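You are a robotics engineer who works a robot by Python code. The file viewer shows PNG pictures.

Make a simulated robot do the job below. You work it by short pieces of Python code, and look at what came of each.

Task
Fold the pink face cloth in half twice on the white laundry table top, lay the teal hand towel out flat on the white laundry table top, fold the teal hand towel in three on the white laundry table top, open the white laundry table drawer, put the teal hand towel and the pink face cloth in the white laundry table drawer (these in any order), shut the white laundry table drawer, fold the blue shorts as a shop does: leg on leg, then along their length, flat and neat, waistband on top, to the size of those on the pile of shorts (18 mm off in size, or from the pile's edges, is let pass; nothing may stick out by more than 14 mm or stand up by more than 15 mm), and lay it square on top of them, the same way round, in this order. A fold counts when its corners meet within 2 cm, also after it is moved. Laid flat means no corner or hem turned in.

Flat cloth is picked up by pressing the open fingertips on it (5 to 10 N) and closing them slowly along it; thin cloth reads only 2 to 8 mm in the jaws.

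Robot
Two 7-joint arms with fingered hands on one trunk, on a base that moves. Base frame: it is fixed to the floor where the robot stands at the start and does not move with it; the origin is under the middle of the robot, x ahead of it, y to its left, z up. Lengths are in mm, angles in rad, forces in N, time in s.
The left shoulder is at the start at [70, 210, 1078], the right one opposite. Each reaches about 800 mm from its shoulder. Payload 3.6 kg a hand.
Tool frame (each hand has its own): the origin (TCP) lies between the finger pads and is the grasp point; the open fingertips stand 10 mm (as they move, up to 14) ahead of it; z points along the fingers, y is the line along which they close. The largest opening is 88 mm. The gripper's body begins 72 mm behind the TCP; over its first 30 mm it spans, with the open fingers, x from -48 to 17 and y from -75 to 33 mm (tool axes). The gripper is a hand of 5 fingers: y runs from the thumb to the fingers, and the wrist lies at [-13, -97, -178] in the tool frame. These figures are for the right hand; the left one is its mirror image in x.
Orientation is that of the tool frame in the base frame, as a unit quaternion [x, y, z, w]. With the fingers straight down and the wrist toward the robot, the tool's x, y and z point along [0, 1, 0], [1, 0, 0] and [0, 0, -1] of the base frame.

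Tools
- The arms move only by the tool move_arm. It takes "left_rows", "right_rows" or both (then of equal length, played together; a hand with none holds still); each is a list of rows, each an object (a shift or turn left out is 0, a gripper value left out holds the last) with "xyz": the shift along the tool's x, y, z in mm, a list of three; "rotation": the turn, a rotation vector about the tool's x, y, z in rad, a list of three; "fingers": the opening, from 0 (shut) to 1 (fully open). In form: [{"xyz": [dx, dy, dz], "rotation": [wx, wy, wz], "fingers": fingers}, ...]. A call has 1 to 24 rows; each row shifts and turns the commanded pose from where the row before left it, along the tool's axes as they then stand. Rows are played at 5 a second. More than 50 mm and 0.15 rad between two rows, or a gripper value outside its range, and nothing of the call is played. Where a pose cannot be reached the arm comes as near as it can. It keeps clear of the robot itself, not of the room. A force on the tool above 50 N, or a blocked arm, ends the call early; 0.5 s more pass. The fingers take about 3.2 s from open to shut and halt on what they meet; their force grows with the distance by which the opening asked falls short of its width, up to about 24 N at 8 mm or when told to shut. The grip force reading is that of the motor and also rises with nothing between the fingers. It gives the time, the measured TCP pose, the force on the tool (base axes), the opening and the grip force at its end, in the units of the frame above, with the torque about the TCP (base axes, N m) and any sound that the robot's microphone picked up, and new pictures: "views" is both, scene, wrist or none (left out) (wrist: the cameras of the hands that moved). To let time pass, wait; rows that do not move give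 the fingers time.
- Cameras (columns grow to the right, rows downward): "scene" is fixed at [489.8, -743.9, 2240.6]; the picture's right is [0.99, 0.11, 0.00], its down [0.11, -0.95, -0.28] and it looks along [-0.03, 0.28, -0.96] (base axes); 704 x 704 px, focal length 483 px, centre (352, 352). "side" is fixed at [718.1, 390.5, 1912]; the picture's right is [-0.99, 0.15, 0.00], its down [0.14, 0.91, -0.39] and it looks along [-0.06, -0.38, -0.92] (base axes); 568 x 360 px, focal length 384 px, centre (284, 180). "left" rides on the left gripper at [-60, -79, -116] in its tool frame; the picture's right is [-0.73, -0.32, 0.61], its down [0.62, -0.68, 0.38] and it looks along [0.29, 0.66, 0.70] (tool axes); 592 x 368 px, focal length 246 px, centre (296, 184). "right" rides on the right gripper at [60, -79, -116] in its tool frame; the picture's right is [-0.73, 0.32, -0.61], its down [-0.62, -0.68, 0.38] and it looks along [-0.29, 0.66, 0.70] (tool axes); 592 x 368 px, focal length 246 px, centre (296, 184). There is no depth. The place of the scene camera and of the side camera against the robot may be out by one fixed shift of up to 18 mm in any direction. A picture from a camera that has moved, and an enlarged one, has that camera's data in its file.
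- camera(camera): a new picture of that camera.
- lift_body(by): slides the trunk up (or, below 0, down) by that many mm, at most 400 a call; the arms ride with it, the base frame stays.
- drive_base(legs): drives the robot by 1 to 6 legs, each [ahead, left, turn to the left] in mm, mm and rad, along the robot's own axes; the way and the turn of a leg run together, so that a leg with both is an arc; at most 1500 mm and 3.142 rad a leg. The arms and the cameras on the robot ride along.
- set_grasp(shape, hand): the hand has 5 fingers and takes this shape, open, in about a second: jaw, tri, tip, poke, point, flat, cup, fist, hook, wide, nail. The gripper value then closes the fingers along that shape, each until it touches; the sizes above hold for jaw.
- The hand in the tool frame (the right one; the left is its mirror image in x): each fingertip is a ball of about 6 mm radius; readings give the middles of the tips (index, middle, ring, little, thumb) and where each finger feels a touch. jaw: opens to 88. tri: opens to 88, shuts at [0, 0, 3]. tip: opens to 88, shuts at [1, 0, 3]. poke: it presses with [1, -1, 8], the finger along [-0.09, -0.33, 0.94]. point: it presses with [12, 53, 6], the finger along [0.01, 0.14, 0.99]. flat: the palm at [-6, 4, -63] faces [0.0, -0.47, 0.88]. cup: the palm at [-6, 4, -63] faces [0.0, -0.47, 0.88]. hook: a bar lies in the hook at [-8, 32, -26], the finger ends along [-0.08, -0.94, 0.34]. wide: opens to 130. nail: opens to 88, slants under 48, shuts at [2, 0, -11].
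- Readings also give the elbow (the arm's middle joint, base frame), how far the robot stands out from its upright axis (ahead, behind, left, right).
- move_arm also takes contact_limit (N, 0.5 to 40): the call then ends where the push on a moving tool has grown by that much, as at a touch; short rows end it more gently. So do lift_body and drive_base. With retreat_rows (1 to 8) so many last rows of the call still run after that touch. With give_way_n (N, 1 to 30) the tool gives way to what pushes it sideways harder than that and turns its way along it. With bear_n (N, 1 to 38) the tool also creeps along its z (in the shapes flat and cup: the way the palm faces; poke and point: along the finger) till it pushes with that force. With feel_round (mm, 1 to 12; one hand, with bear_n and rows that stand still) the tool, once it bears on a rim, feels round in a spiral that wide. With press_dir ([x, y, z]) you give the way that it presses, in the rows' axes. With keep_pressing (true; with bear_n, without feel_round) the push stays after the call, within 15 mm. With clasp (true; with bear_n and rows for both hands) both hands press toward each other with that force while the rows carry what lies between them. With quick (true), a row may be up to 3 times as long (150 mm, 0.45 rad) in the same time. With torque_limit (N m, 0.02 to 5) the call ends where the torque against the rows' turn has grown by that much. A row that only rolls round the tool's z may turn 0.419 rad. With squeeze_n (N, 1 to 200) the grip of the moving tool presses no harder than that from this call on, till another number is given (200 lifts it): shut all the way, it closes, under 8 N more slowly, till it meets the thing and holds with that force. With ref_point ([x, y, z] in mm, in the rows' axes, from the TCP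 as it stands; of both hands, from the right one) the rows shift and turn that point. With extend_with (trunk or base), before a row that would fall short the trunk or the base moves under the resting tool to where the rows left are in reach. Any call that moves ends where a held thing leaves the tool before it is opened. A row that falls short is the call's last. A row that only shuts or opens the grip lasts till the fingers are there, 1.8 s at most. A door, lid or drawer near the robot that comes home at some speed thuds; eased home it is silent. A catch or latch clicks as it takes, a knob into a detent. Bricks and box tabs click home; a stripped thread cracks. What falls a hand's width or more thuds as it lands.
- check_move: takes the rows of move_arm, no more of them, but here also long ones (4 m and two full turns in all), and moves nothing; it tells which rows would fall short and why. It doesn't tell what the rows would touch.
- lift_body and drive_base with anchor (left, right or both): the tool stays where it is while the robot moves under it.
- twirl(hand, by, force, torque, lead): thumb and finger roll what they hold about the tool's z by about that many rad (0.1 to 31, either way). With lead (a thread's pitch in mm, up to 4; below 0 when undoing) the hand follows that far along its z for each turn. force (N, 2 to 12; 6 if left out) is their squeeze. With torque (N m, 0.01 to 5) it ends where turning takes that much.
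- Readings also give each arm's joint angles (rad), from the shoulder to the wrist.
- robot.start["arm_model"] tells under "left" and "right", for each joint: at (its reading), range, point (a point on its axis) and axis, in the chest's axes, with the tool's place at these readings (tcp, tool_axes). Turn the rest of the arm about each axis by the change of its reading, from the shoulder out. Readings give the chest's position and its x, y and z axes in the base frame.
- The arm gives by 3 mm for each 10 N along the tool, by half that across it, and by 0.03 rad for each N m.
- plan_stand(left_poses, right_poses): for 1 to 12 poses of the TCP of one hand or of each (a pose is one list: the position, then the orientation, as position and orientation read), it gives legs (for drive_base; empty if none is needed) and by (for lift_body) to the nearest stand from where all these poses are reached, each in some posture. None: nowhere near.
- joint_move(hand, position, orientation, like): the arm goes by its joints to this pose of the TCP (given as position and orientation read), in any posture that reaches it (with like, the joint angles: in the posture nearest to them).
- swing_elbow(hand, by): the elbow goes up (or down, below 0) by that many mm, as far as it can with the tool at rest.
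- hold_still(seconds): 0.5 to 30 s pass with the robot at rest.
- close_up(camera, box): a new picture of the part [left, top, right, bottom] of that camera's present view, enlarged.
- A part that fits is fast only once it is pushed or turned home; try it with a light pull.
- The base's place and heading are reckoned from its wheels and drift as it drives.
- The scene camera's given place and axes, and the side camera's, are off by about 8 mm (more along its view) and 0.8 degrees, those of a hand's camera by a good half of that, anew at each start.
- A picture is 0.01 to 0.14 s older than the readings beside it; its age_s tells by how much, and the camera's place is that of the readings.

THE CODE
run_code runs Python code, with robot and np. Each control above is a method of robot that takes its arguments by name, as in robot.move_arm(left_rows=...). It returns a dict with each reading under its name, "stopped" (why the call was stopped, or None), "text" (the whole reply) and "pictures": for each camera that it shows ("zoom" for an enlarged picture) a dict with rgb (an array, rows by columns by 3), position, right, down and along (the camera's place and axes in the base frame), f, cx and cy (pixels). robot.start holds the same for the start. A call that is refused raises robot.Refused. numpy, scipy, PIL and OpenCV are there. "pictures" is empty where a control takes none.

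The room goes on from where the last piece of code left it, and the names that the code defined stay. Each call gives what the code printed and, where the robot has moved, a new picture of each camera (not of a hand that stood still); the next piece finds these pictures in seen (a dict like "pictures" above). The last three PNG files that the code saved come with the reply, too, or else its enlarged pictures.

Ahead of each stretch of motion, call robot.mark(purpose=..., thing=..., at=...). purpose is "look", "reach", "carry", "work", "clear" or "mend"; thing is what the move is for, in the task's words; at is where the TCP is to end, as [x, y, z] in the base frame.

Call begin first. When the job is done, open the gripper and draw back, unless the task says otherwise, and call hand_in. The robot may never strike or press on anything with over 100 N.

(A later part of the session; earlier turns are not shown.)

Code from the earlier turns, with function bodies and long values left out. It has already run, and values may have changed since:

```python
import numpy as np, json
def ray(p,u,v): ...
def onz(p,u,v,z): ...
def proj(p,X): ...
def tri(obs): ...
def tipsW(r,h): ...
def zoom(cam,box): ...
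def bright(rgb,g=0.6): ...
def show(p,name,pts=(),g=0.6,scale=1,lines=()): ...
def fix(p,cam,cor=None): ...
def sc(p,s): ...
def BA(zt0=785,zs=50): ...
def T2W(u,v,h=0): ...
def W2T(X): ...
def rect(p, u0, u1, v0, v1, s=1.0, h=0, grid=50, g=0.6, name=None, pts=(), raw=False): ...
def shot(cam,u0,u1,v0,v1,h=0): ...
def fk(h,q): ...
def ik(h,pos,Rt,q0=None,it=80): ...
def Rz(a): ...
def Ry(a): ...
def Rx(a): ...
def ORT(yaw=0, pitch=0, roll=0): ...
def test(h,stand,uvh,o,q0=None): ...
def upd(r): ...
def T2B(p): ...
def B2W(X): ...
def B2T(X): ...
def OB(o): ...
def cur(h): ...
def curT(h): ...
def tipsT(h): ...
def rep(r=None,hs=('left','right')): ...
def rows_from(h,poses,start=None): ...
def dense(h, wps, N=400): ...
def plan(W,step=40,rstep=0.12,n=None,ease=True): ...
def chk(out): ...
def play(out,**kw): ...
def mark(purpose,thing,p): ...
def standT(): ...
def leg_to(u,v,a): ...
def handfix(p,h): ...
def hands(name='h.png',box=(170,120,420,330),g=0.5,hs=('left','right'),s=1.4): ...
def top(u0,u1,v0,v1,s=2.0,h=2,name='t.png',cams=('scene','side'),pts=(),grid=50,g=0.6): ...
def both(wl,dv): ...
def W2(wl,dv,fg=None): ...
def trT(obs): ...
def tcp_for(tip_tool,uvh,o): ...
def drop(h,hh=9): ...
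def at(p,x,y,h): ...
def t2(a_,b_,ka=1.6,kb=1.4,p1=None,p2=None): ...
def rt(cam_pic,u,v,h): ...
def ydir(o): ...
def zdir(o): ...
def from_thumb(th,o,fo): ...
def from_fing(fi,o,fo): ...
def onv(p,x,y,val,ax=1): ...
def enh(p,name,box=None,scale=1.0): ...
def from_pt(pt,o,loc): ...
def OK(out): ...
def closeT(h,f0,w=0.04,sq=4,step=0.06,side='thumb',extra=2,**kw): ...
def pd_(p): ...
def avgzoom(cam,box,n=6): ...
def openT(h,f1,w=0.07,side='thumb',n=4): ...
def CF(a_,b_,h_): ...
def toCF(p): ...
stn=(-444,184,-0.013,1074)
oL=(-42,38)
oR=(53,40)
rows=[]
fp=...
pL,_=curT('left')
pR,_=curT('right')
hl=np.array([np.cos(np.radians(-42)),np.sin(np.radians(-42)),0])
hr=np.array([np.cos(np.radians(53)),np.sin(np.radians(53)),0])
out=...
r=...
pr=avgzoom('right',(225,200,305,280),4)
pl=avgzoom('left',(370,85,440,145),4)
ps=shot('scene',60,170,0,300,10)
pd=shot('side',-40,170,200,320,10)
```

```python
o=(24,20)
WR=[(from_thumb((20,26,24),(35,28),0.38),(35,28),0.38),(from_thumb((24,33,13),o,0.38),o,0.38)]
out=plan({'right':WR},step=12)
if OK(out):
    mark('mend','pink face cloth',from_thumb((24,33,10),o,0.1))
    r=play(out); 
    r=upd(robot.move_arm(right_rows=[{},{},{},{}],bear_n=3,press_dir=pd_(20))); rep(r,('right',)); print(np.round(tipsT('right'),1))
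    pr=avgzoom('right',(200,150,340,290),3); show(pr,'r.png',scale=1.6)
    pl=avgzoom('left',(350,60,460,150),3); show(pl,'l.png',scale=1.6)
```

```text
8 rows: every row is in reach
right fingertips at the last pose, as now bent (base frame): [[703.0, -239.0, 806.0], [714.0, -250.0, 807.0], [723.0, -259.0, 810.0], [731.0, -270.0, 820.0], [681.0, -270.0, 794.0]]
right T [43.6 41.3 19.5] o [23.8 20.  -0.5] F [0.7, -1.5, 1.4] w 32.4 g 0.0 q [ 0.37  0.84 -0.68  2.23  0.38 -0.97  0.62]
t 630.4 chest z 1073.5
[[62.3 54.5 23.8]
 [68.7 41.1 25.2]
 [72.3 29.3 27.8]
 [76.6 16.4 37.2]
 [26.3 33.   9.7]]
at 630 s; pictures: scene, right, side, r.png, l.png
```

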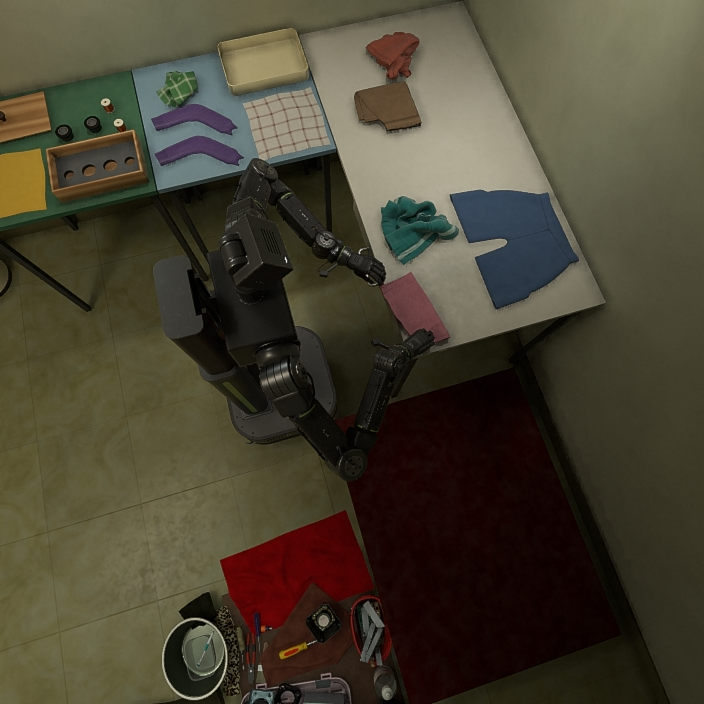

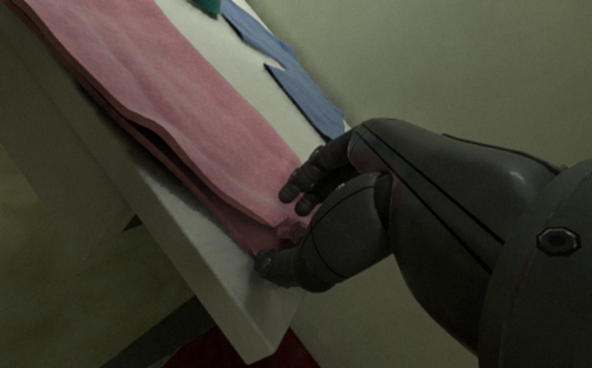

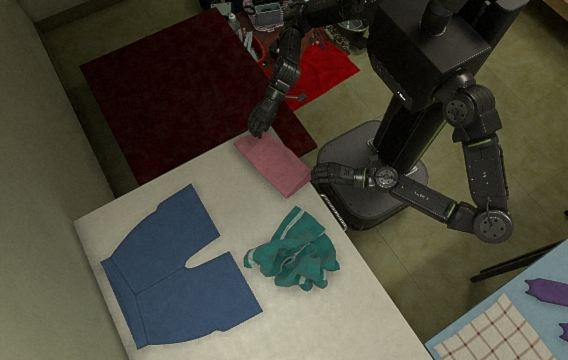

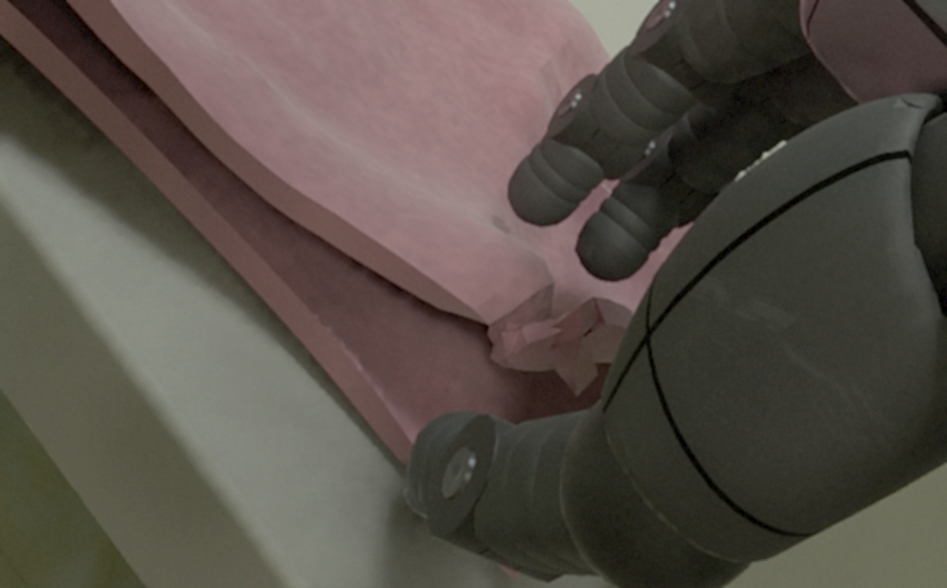

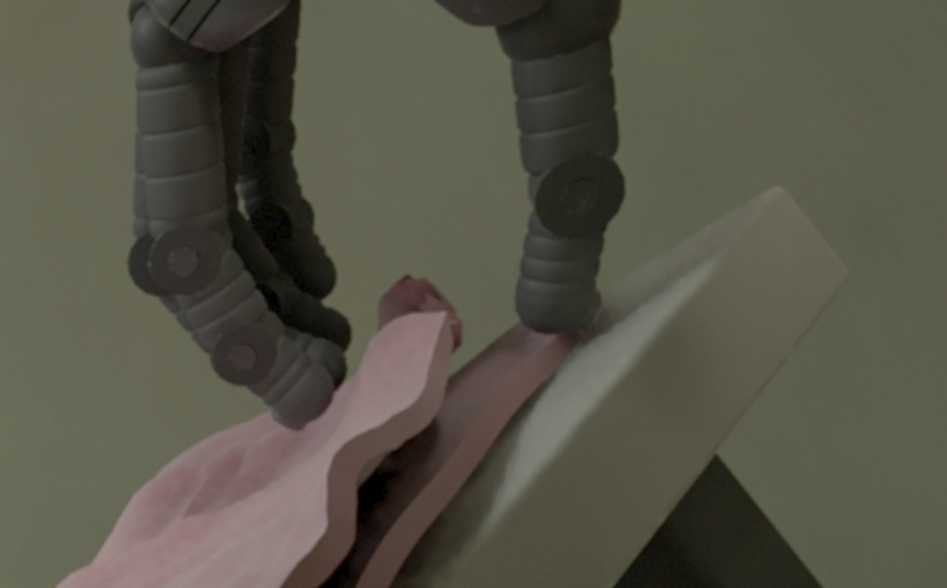

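```python
rows=[];fp=0.38
for ff in (0.33,0.28,0.23,0.18,0.13,0.13,0.13):
    rows.append({'xyz':[0,-44*(fp-ff),0],'fingers':ff}); fp=ff
r=upd(robot.move_arm(right_rows=rows,squeeze_n=5,bear_n=3,press_dir=pd_(20))); rep(r,('right',)); print(np.round(tipsT('right'),1))
pr=avgzoom('right',(200,150,340,290),3); show(pr,'r.png',scale=1.6)
pl=avgzoom('left',(350,60,460,150),3); show(pl,'l.png',scale=1.6)
top(-40,180,-10,300,2.5,10,'top.png')
```

```text
right T [33.6 37.2 14. ] o [23.8 20.2 -0.5] F [0.4, 0.1, 3.9] w 16.5 g 5.1 q [ 0.32  0.87 -0.67  2.25  0.35 -0.95  0.64]
t 632.5 chest z 1073.4
[[44.6 47.6 15.8]
 [50.7 34.  16.5]
 [51.9 20.2 17.5]
 [54.4  7.4 27.3]
 [26.2 34.3  9.6]]
at 633 s; pictures: scene, right, side, r.png, l.png, top.png
```

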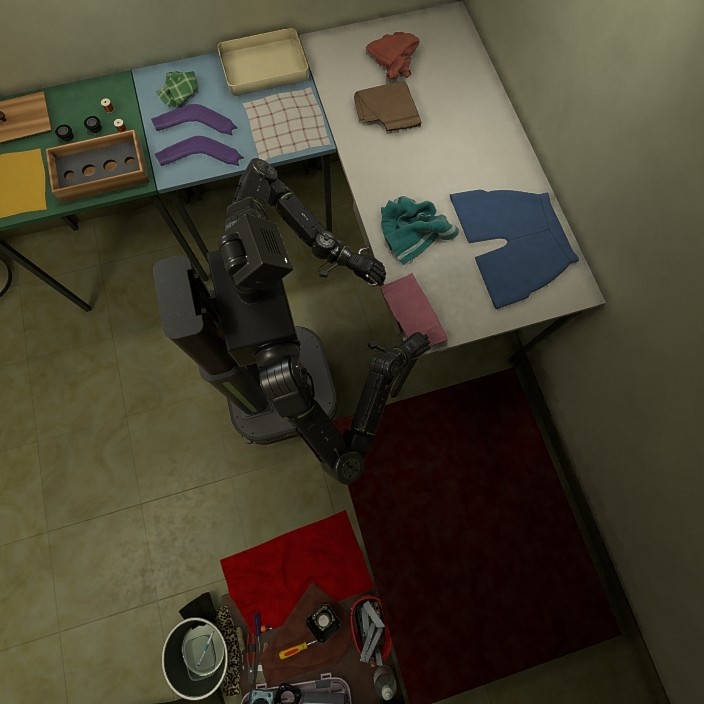

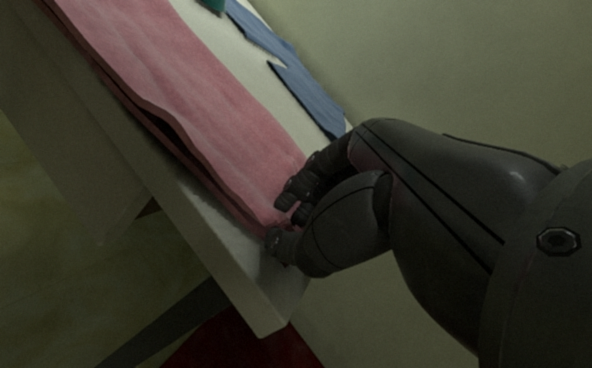

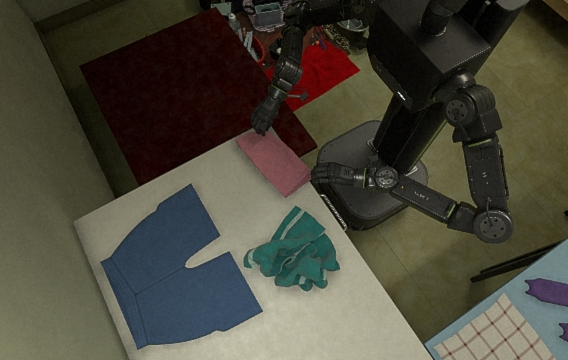

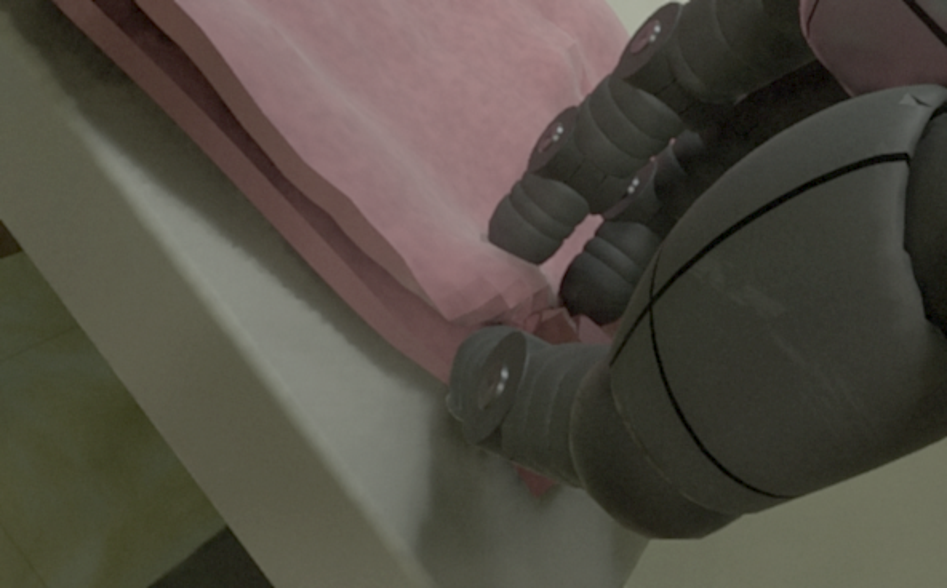

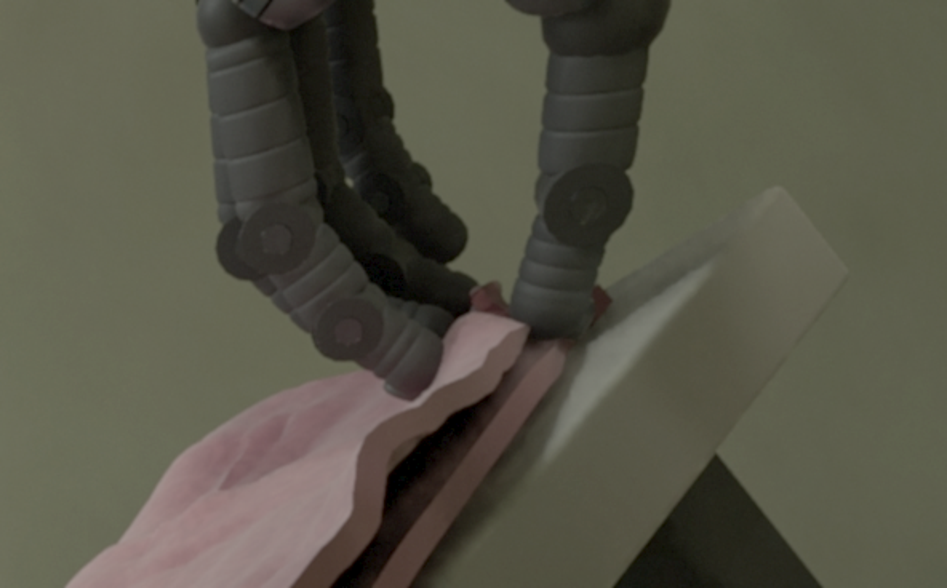

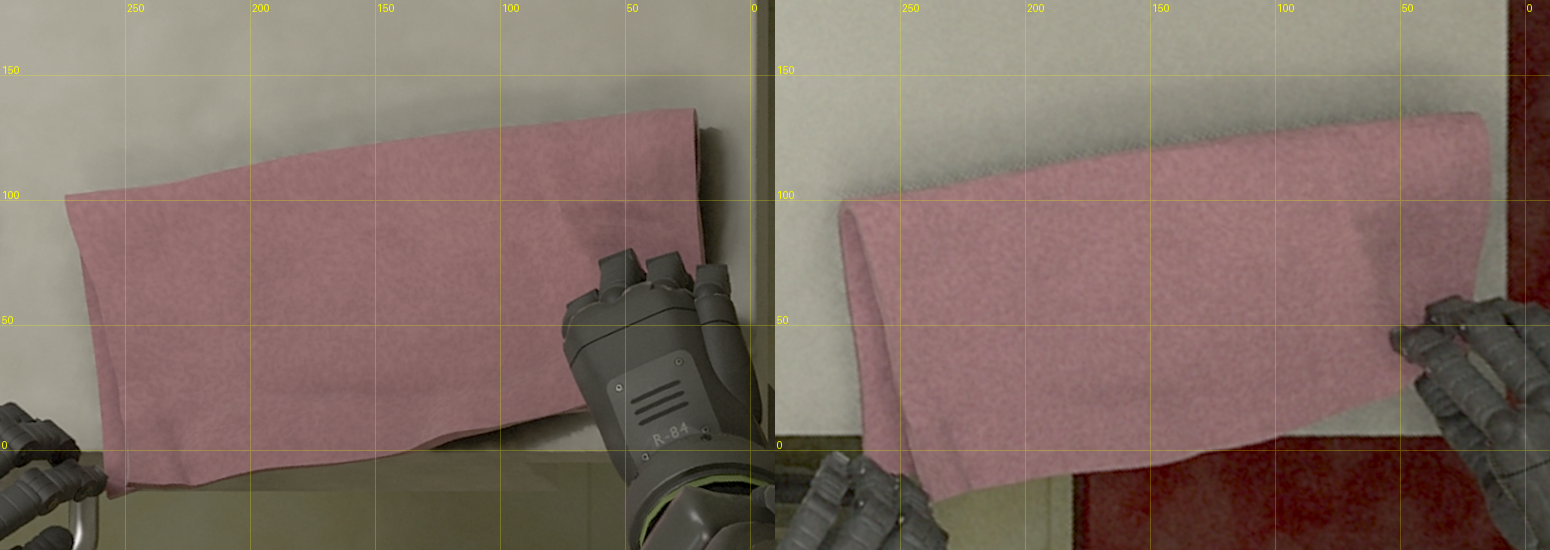

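```python
mark('reach','pink face cloth',(90,170,70))
pR,oR=curT('right')
r=upd(robot.move_arm(right_rows=[{'xyz':[0,0,0],'fingers':0.24},{'xyz':(ORT(*oR).T@np.array([0,0,3.])).tolist(),'fingers':0.26},{'xyz':(ORT(*oR).T@np.array([0,0,8.])).tolist(),'fingers':0.28},{'xyz':(ORT(*oR).T@np.array([0,0,14.])).tolist(),'fingers':0.3}]))
out=plan({'right':[((50,55,62),(38,16),0.35),((85,110,70),(55,10),0.4)]},step=20)
if OK(out):
    r=play(out); rep(r,('right',))
    pr=handfix(robot.camera(camera='right')['pictures']['right'],'right'); show(pr,'r.png',scale=2)
    pl=avgzoom('left',(370,85,440,145),4); show(pl,'l.png',scale=2)
    top(-40,180,-10,300,2.5,10,'top.png')
```

```text
8 rows: every row is in reach
right fingertips at the last pose, as now bent (base frame): [[704.0, -158.0, 850.0], [717.0, -161.0, 849.0], [731.0, -163.0, 852.0], [743.0, -167.0, 863.0], [700.0, -197.0, 843.0]]
right T [ 84.8 109.7  69.2] o [55.1 10.2  0.2] F [-0.1, -0.1, -0.8] w 31.8 g 0.1 q [ 0.87  0.67 -0.86  1.86  1.15 -1.09 -0.07]
t 637.3 chest z 1073.4
at 637 s; pictures: scene, right, side, r.png, l.png, top.png
```

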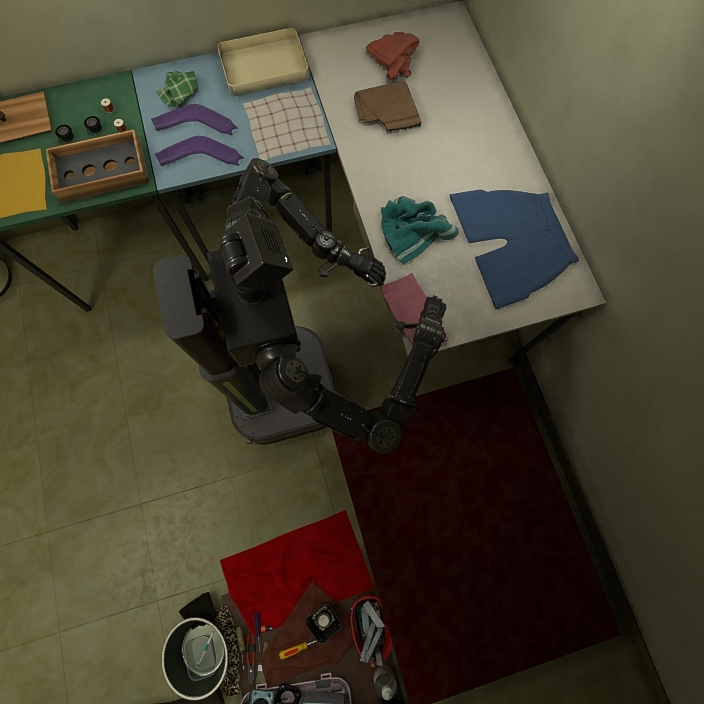

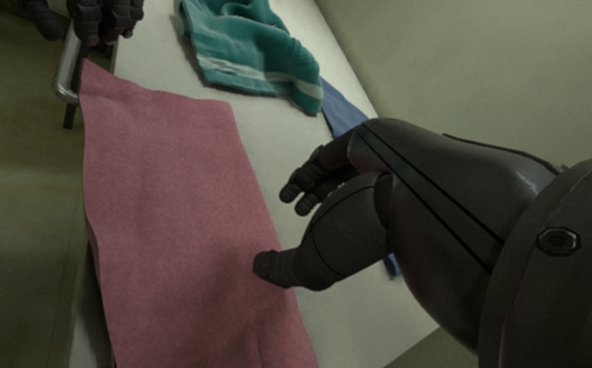

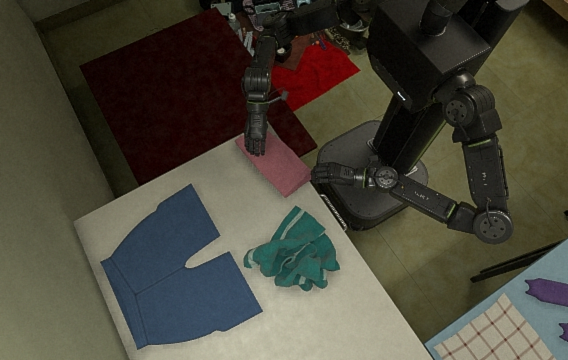

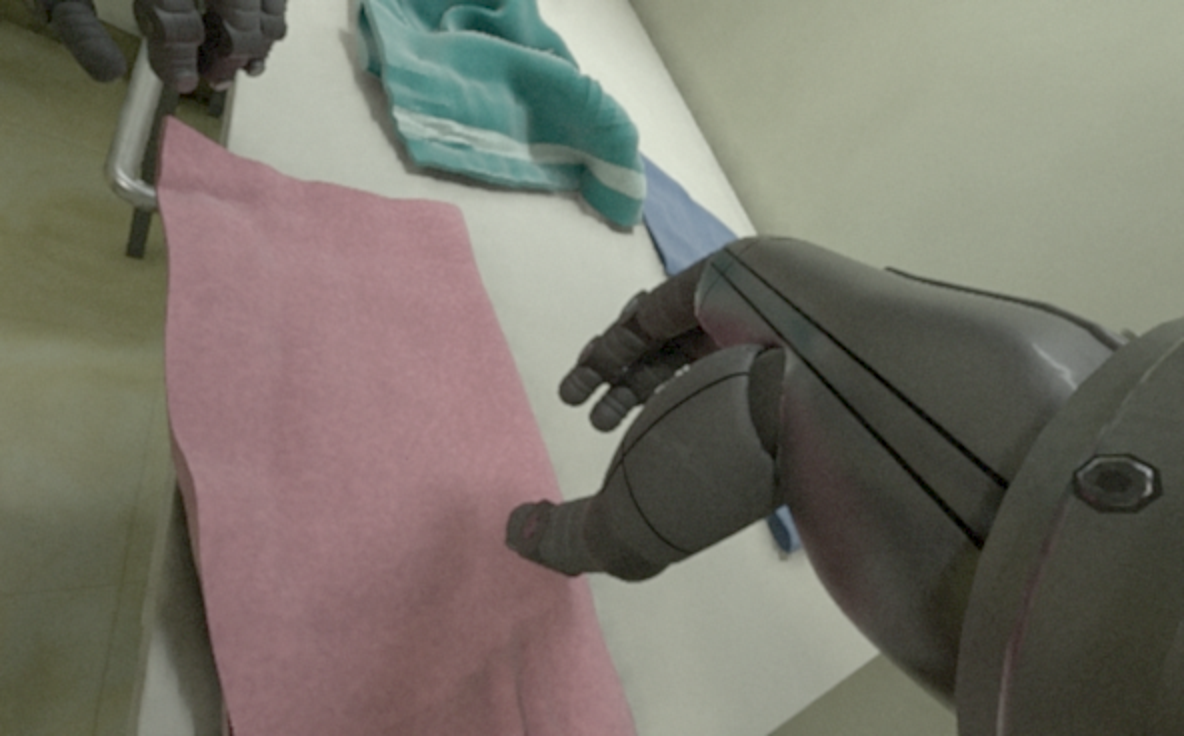

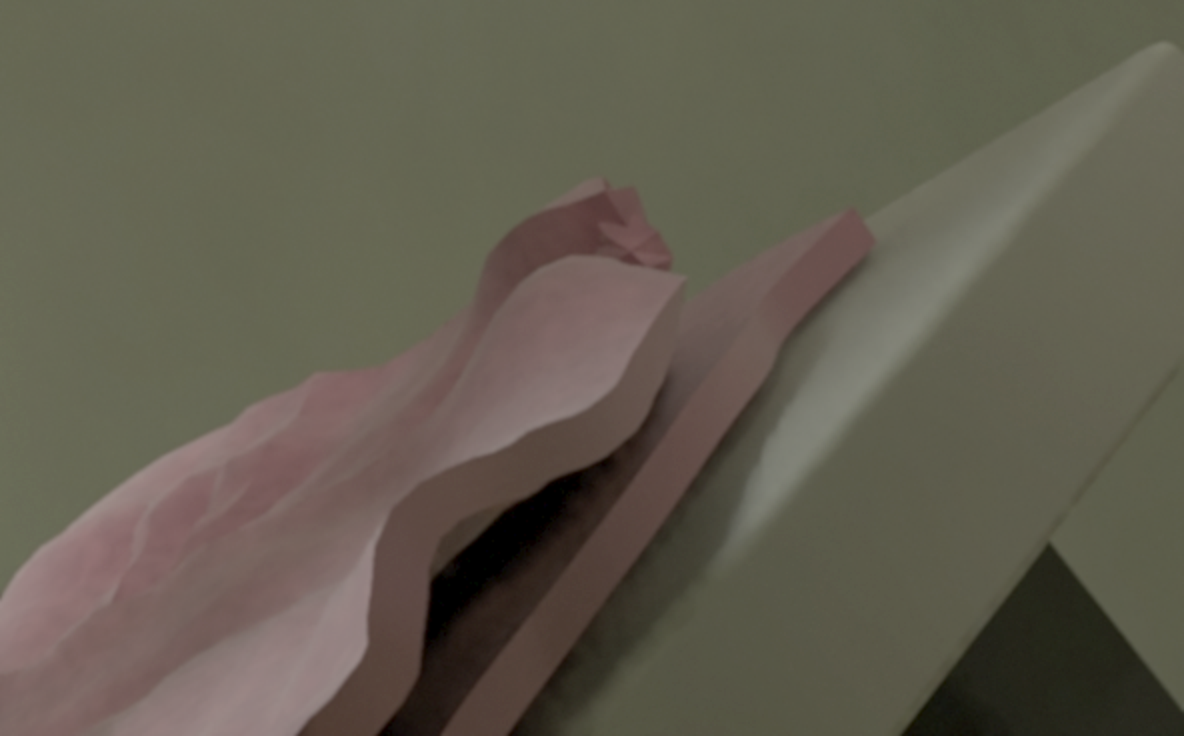

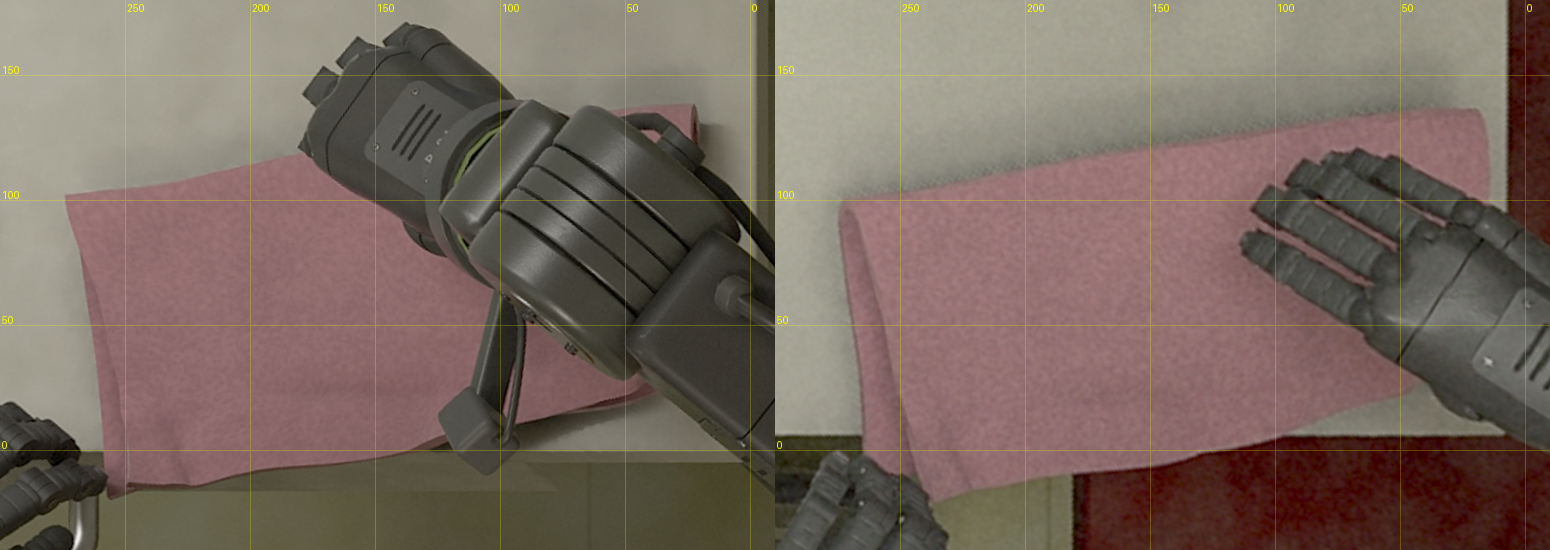

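```python
def hand_caps(h,fo=0.05):
    w_=44*fo; sg=1 if h=='right' else -1
    C_=[]
    for x0,x1,x2,zt in [(5,8,10,3),(-9,-9,-8,3),(-23,-25,-25,0),(-36,-40,-40,-10)]:
        C_+=[((x0,6+w_,zt),(x1,38+w_*0.4,-38+zt),8),((x1,38+w_*0.4,-38+zt),(x2,22,-87),10)]
    C_+=[((0,-7-w_,3),(2,-25-w_*0.6,-35),8),((2,-25-w_*0.6,-35),(5,-45,-80),14),((0,5,-100),(0,-60,-150),24),((-28,5,-100),(-26,-60,-150),24),((-13,-85,-168),(-13,-110,-190),42),((60,-79,-116),(64,-88,-126),17),((60,-85,-122),(15,-92,-160),9)]
    return [(np.array(p0_)*[sg,1,1],np.array(p1_)*[sg,1,1],rr) for p0_,p1_,rr in C_]
def hand_pts(h,p,o,fo=0.05):
    Rm=ORT(*o);P_=[];R_=[]
    for p0_,p1_,rr in hand_caps(h,fo):
        for t_ in np.linspace(0,1,6): P_.append(np.array(p,float)+Rm@(p0_+(p1_-p0_)*t_));R_.append(rr)
    return np.array(P_),np.array(R_)
def clear(pL,oL,pR,oR,fL=0.05,fR=0.05):
    A_,ra=hand_pts('left',pL,oL,fL);B_,rb=hand_pts('right',pR,oR,fR)
    D_=np.linalg.norm(A_[:,None]-B_[None],axis=2)-ra[:,None]-rb[None]
    i,j=np.unravel_index(D_.argmin(),D_.shape);return round(float(D_.min()),1),int(i//6),int(j//6)
for oR in [(70,0,0),(85,0,0),(95,0,0),(85,0,12)]:
    print(oR,clear((-3,238,10),(-50,50,0),(86,262,12),oR,0.05,0.4), test('right',stn,(86,262,12),oR))
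for oL,oR in [((-70,20,0),(85,10,0)),((-70,15,20),(85,10,0)),((-80,5,20),(90,15,0)),((-80,5,25),(85,15,10))]:
    print(oL,oR,clear((18,130,110),oL,(108,148,110),oR),test('left',stn,(18,130,110),oL),test('right',stn,(108,148,110),oR),sep='\n   ')
for oL,oR in [((-85,0,0),(85,25,0)),((-85,-10,20),(85,25,0)),((-95,-15,25),(85,25,0)),((-95,-15,25),(80,30,0)),((-95,-25,25),(80,35,0))]:
    print(oL,oR,clear((36,30,40),oL,(125,42,35),oR),test('left',stn,(36,30,40),oL),test('right',stn,(125,42,35),oR),sep='\n   ')
```

```text
(70, 0, 0) (39.4, 4, 9) r (86, 262, 12) (70, 0, 0) err 0 0.00 margin 0.52 q [ 1.27  0.26 -1.47  1.39  1.37 -0.9  -0.14] elbow [-89. -82. 207.]
(85, 0, 0) (43.6, 7, 1) r (86, 262, 12) (85, 0, 0) err 0 0.00 margin 0.44 q [ 1.27  0.21 -1.45  1.26  1.61 -0.97 -0.57] elbow [-86. -68. 208.]
(95, 0, 0) (38.0, 7, 1) r (86, 262, 12) (95, 0, 0) err 0 0.00 margin 0.36 q [ 1.29  0.17 -1.45  1.15  1.75 -1.05 -0.84] elbow [-84. -54. 212.]
(85, 0, 12) (49.1, 6, 0) r (86, 262, 12) (85, 0, 12) err 0 0.00 margin 0.30 q [ 1.28  0.12 -1.43  1.01  1.84 -1.11 -0.7 ] elbow [-83. -41. 210.]
(-70, 20, 0)
   (85, 10, 0)
   (20.6, 7, 9)
   l (18, 130, 110) (-70, 20, 0) err 0 0.00 margin 0.52 q [ 1.29  0.65 -1.42  1.99  1.22 -0.66  0.18] elbow [-119.  553.  228.]
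   r (108, 148, 110) (85, 10, 0) err 0 0.00 margin 0.35 q [ 1.34  0.56 -1.3   1.42  1.91 -1.06 -0.79] elbow [-111. -169.  240.]
(-70, 15, 20)
   (85, 10, 0)
   (33.5, 7, 9)
   l (18, 130, 110) (-70, 15, 20) err 0 0.00 margin 0.37 q [ 1.39  0.58 -1.53  2.15  0.69 -0.9   0.52] elbow [-104.  534.  247.]
   r (108, 148, 110) (85, 10, 0) err 0 0.00 margin 0.35 q [ 1.34  0.56 -1.3   1.42  1.91 -1.06 -0.79] elbow [-111. -169.  240.]
(-80, 5, 20)
   (90, 15, 0)
   (36.0, 7, 9)
   l (18, 130, 110) (-80, 5, 20) err 0 0.00 margin 0.47 q [ 1.49  0.54 -1.55  2.04  1.03 -0.9   0.18] elbow [-94. 521. 272.]
   r (108, 148, 110) (90, 15, 0) err 0 0.00 margin 0.30 q [ 1.28  0.54 -1.22  1.35  2.   -1.11 -0.96] elbow [-113. -166.  226.]
(-80, 5, 25)
   (85, 15, 10)
   (42.0, 6, 9)
   l (18, 130, 110) (-80, 5, 25) err 0 0.00 margin 0.43 q [ 1.49  0.53 -1.58  2.09  0.9  -0.93  0.25] elbow [-94. 519. 273.]
   r (108, 148, 110) (85, 15, 10) err 0 0.00 margin 0.23 q [ 1.3   0.5  -1.24  1.24  2.08 -1.19 -0.89] elbow [-105. -153.  229.]
(-85, 0, 0)
   (85, 25, 0)
   (10.5, 7, 10)
   l (36, 30, 40) (-85, 0, 0) err 0 0.00 margin 0.48 q [ 1.34  0.12 -1.51  1.38  1.5  -0.93 -0.27] elbow [-73. 397. 227.]
   r (125, 42, 35) (85, 25, 0) err 0 0.00 margin 0.22 q [ 0.98  0.66 -0.95  1.18  2.09 -1.19 -1.34] elbow [-159. -199.  164.]
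(-85, -10, 20)
   (85, 25, 0)
   (30.5, 7, 9)
   l (36, 30, 40) (-85, -10, 20) err 0 0.00 margin 0.43 q [ 1.47  0.06 -1.67  1.53  1.13 -0.99 -0.01] elbow [-68. 377. 261.]
   r (125, 42, 35) (85, 25, 0) err 0 0.00 margin 0.22 q [ 0.98  0.66 -0.95  1.18  2.09 -1.19 -1.34] elbow [-159. -199.  164.]
(-95, -15, 25)
   (85, 25, 0)
   (25.5, 7, 13)
   l (36, 30, 40) (-95, -15, 25) err 0 0.00 margin 0.42 q [ 1.48  0.04 -1.69  1.53  1.15 -1.   -0.22] elbow [-68. 372. 265.]
   r (125, 42, 35) (85, 25, 0) err 0 0.00 margin 0.22 q [ 0.98  0.66 -0.95  1.18  2.09 -1.19 -1.34] elbow [-159. -199.  164.]
(-95, -15, 25)
   (80, 30, 0)
   (21.4, 7, 13)
   l (36, 30, 40) (-95, -15, 25) err 0 0.00 margin 0.42 q [ 1.48  0.04 -1.69  1.53  1.15 -1.   -0.22] elbow [-68. 372. 265.]
   r (125, 42, 35) (80, 30, 0) err 0 0.00 margin 0.27 q [ 0.84  0.66 -0.79  1.24  2.05 -1.14 -1.3 ] elbow [-177. -201.  140.]
(-95, -25, 25)
   (80, 35, 0)
   (18.3, 7, 13)
   l (36, 30, 40) (-95, -25, 25) err 0 0.00 margin 0.32 q [ 1.58 -0.08 -1.78  1.43  1.27 -1.08 -0.25] elbow [-71. 336. 291.]
   r (125, 42, 35) (80, 35, 0) err 0 0.00 margin 0.24 q [ 0.79  0.62 -0.7   1.21  2.08 -1.17 -1.37] elbow [-181. -195.  127.]
at 637 s; pictures: none, as the robot has not moved
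```

```python
oL=(-52,50); oR=(76,-6)
WL=[(from_thumb((-36,274,-6),(-48,48),0.55),(-48,48),0.62),(from_thumb((-22,260,-11),oL,0.62),oL,0.62),(from_thumb((-7.5,242,-10),oL,0.62),oL,0.62)]
WR=[((88,190,68),(66,2),0.35),((89,255,48),(74,-4),0.35),(from_thumb((84,247,24),oR,0.35),oR,0.35)]
print([clear(a_[0],a_[1],b_[0],b_[1],0.6,0.35) for a_,b_ in zip(WL,WR)])
out=plan({'left':WL,'right':WR},step=22,n=14)
if OK(out):
    mark('reach','pink face cloth',WL[-1][0])
    r=play(out); rep(r); print(r['stopped']); print(np.round(tipsT('left'),1)); print(np.round(tipsT('right'),1))
    pl=avgzoom('left',(150,60,460,340),2); show(pl,'l.png',scale=2)
    pr=avgzoom('right',(30,120,380,368),2); show(pr,'r.png',scale=2)
    top(-60,180,-10,330,2.3,10,'top.png')
```

```text
[(83.4, 4, 0), (44.6, 6, 8), (19.1, 6, 9)]
14 rows: every row is in reach
left fingertips at the last pose, as now bent (base frame): [[596.0, -113.0, 810.0], [603.0, -101.0, 811.0], [608.0, -88.0, 813.0], [608.0, -73.0, 820.0], [576.0, -96.0, 781.0]]
right fingertips at the last pose, as now bent (base frame): [[639.0, -8.0, 799.0], [653.0, -6.0, 798.0], [667.0, -4.0, 801.0], [678.0, 1.0, 811.0], [651.0, -54.0, 804.0]]
left T [  4.1 226.2  17.7] o [-51.8  50.3  -0.1] F [-0.1, 1.6, 1.0] w 52.8 g 0.1 q [ 0.25  0.88 -0.86  2.1  -0.81 -0.05  1.56]
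right T [ 89.2 269.1  23.9] o [76.  -6.3  0.1] F [-0.3, -1.0, -0.6] w 28.5 g 0.1 q [ 1.22  0.14 -1.3   1.29  1.32 -1.16 -0.29]
t 641.1 chest z 1072.7
None
[[ 14.1 204.3  40.6]
 [ 26.6 213.9  41.2]
 [ 34.8 223.9  43.1]
 [ 42.5 237.8  50.7]
 [ -8.4 242.5  -9.7]]
[[ 89.5 290.3  18.4]
 [102.9 286.2  18.1]
 [116.6 283.9  20. ]
 [130.6 283.1  31.2]
 [ 83.7 247.5  23.2]]
at 641 s; pictures: scene, right, left, side, l.png, r.png, top.png
```

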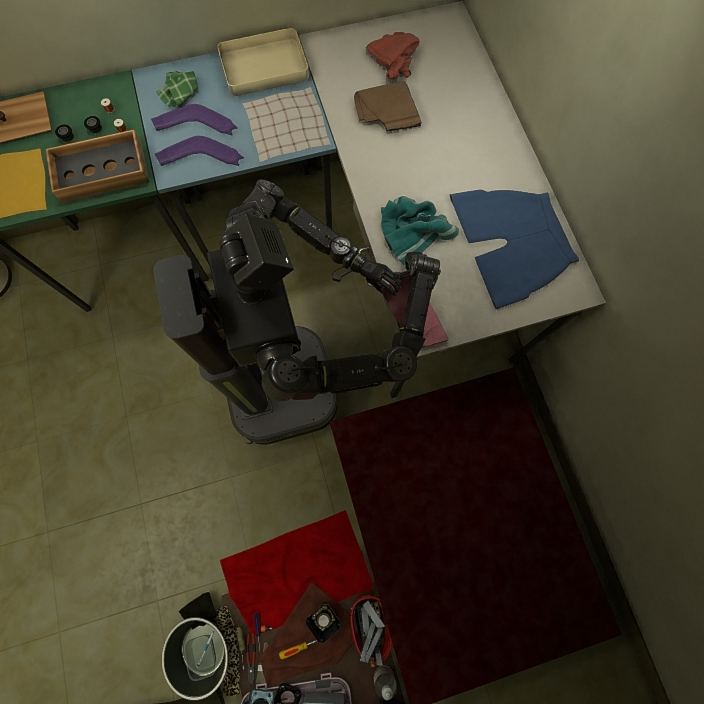

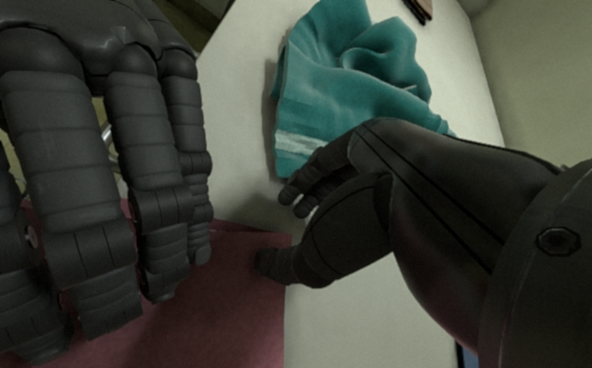

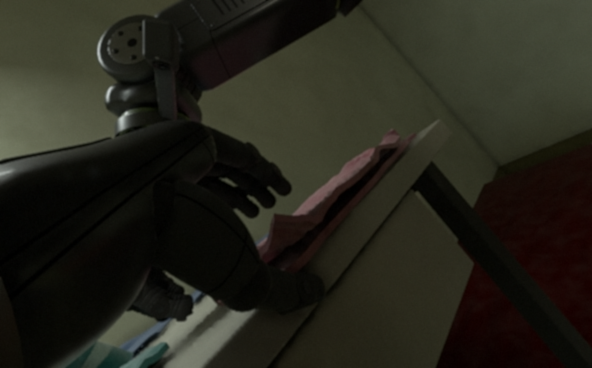

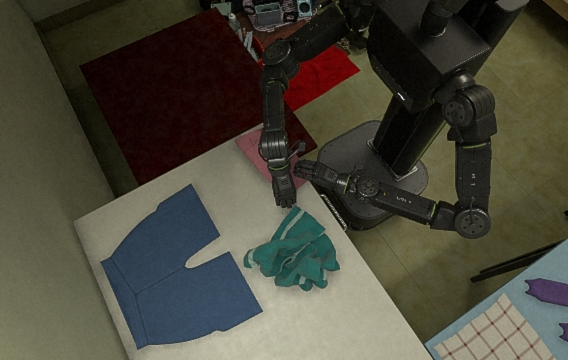

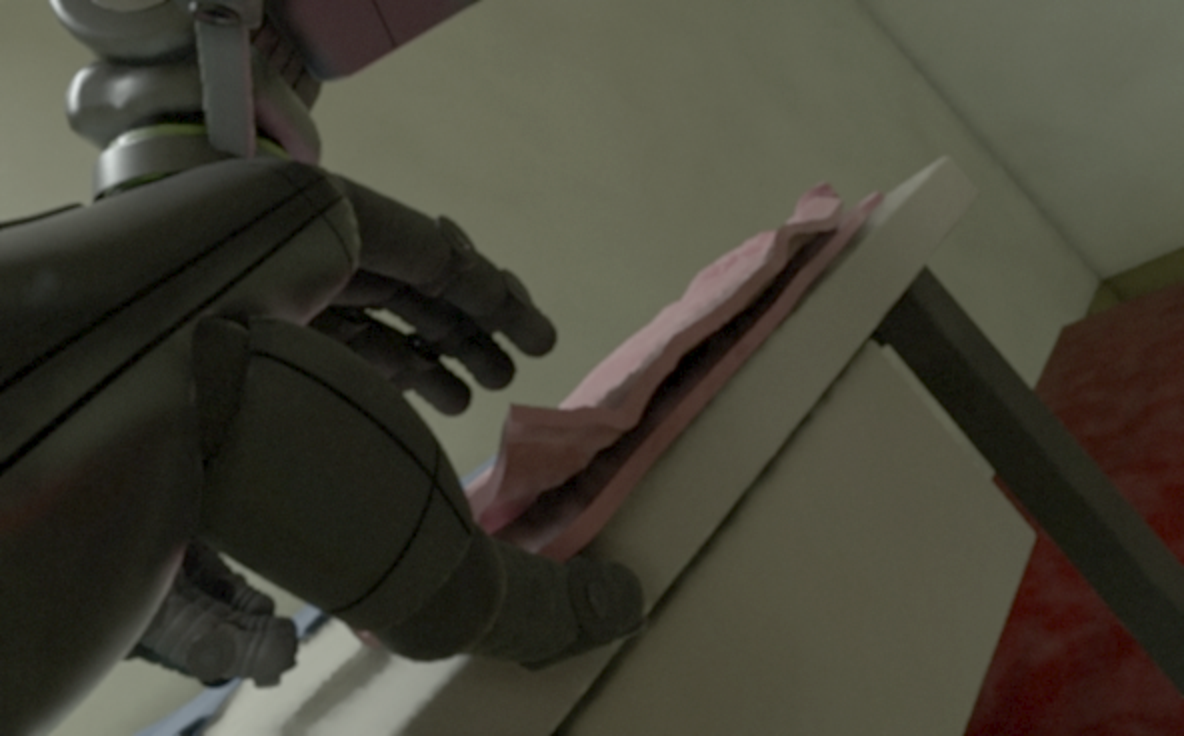

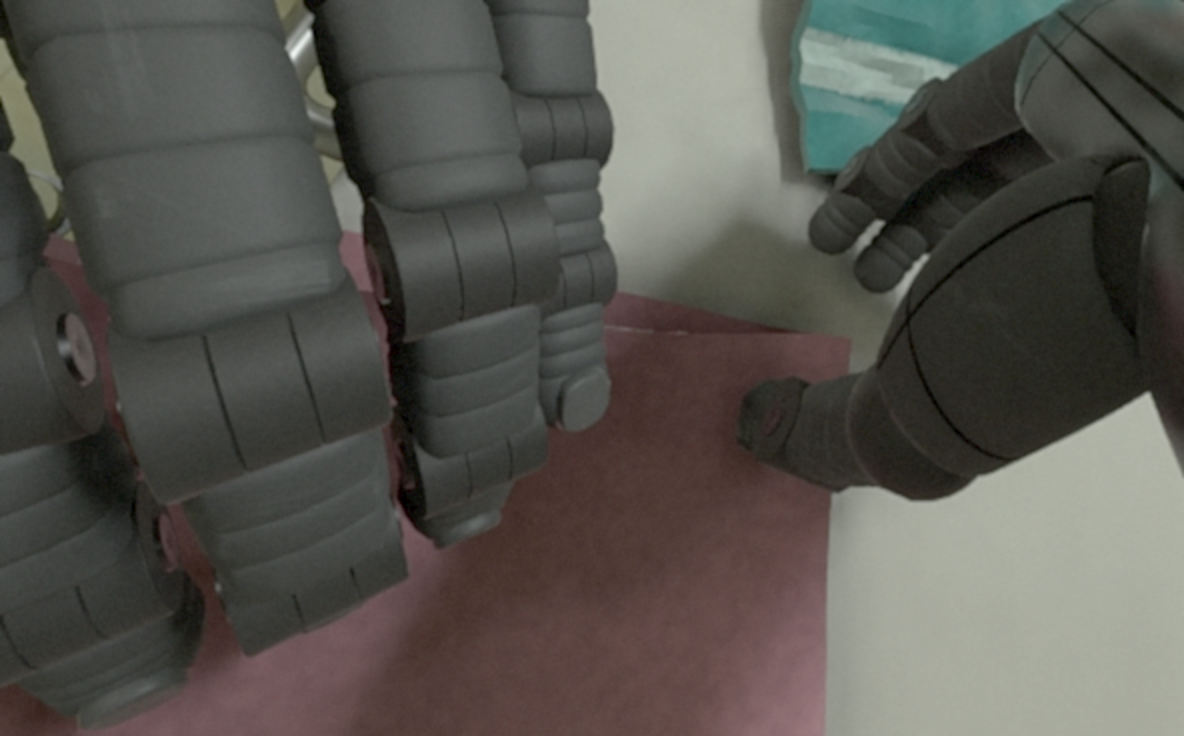

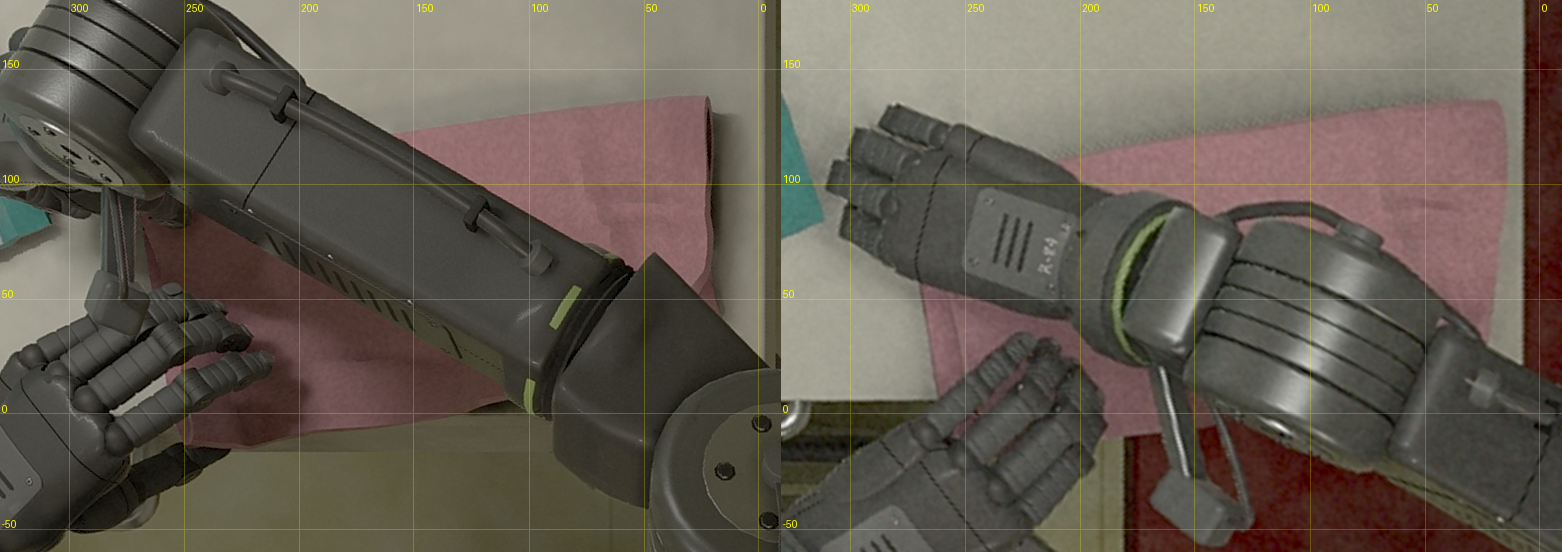

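```python
print('FL',at(pr,850/2,340/2,12),at(pr,700/2,333/2,14),at(pr,700/2,308/2,5),at(pr,830/2,520/2,12))
oL=(-52,50)
seq=[(0.52,-10),(0.42,-9),(0.33,-7),(0.25,-4),(0.18,-1),(0.12,2),(0.07,4),(0.0,5),(0,5),(0,5),(0,5)]
poses=[(T2B(from_thumb((-8,242.5,hh),oL,max(ff,0.05))),OB(oL),ff) for ff,hh in seq]
mark('reach','pink face cloth',from_thumb((-8,242.5,5),oL,0.05))
r=upd(robot.move_arm(left_rows=rows_from('left',poses),squeeze_n=6)); rep(r,('left',)); print(np.round(tipsT('left'),1))
r=upd(robot.move_arm(right_rows=[{'xyz':[0,0,4]},{'xyz':[0,0,4]},{},{},{},{}],bear_n=3,press_dir=pd_(-6))); rep(r,('right',)); print(np.round(tipsT('right'),1))
pl=avgzoom('left',(150,120,420,340),2); show(pl,'l.png',scale=2)
pr=avgzoom('right',(30,120,380,368),2); show(pr,'r.png',scale=2)
```

```text
FL [102.4 271.5  12. ] [ 68.5 260.5  14. ] [ 70.  267.9   5. ] [106.6 235.6  12. ]
left T [ -5.3 239.   13.2] o [-52.3  50.    0.5] F [1.1, 0.4, 1.8] w 9.9 g 6.1 q [ 0.15  0.9  -0.77  2.11 -0.83 -0.    1.54]
t 643.7 chest z 1072.7
[[ -4.1 229.4  19.5]
 [  6.4 237.6  18.7]
 [ 16.  249.9  16.6]
 [ 20.6 263.5  24.6]
 [ -8.2 240.4   6.6]]
right T [ 89.2 268.1  12.8] o [76.  -6.4  0.1] F [0.2, -0.8, 2.1] w 32.1 g 0.1 q [ 1.2   0.14 -1.3   1.28  1.31 -1.14 -0.3 ]
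t 645.1 chest z 1072.7
[[ 89.5 289.3   7.3]
 [102.9 285.2   6.9]
 [116.6 282.9   8.9]
 [130.7 282.2  20. ]
 [ 83.6 245.5  13.7]]
at 645 s; pictures: scene, right, left, side, l.png, r.png
```

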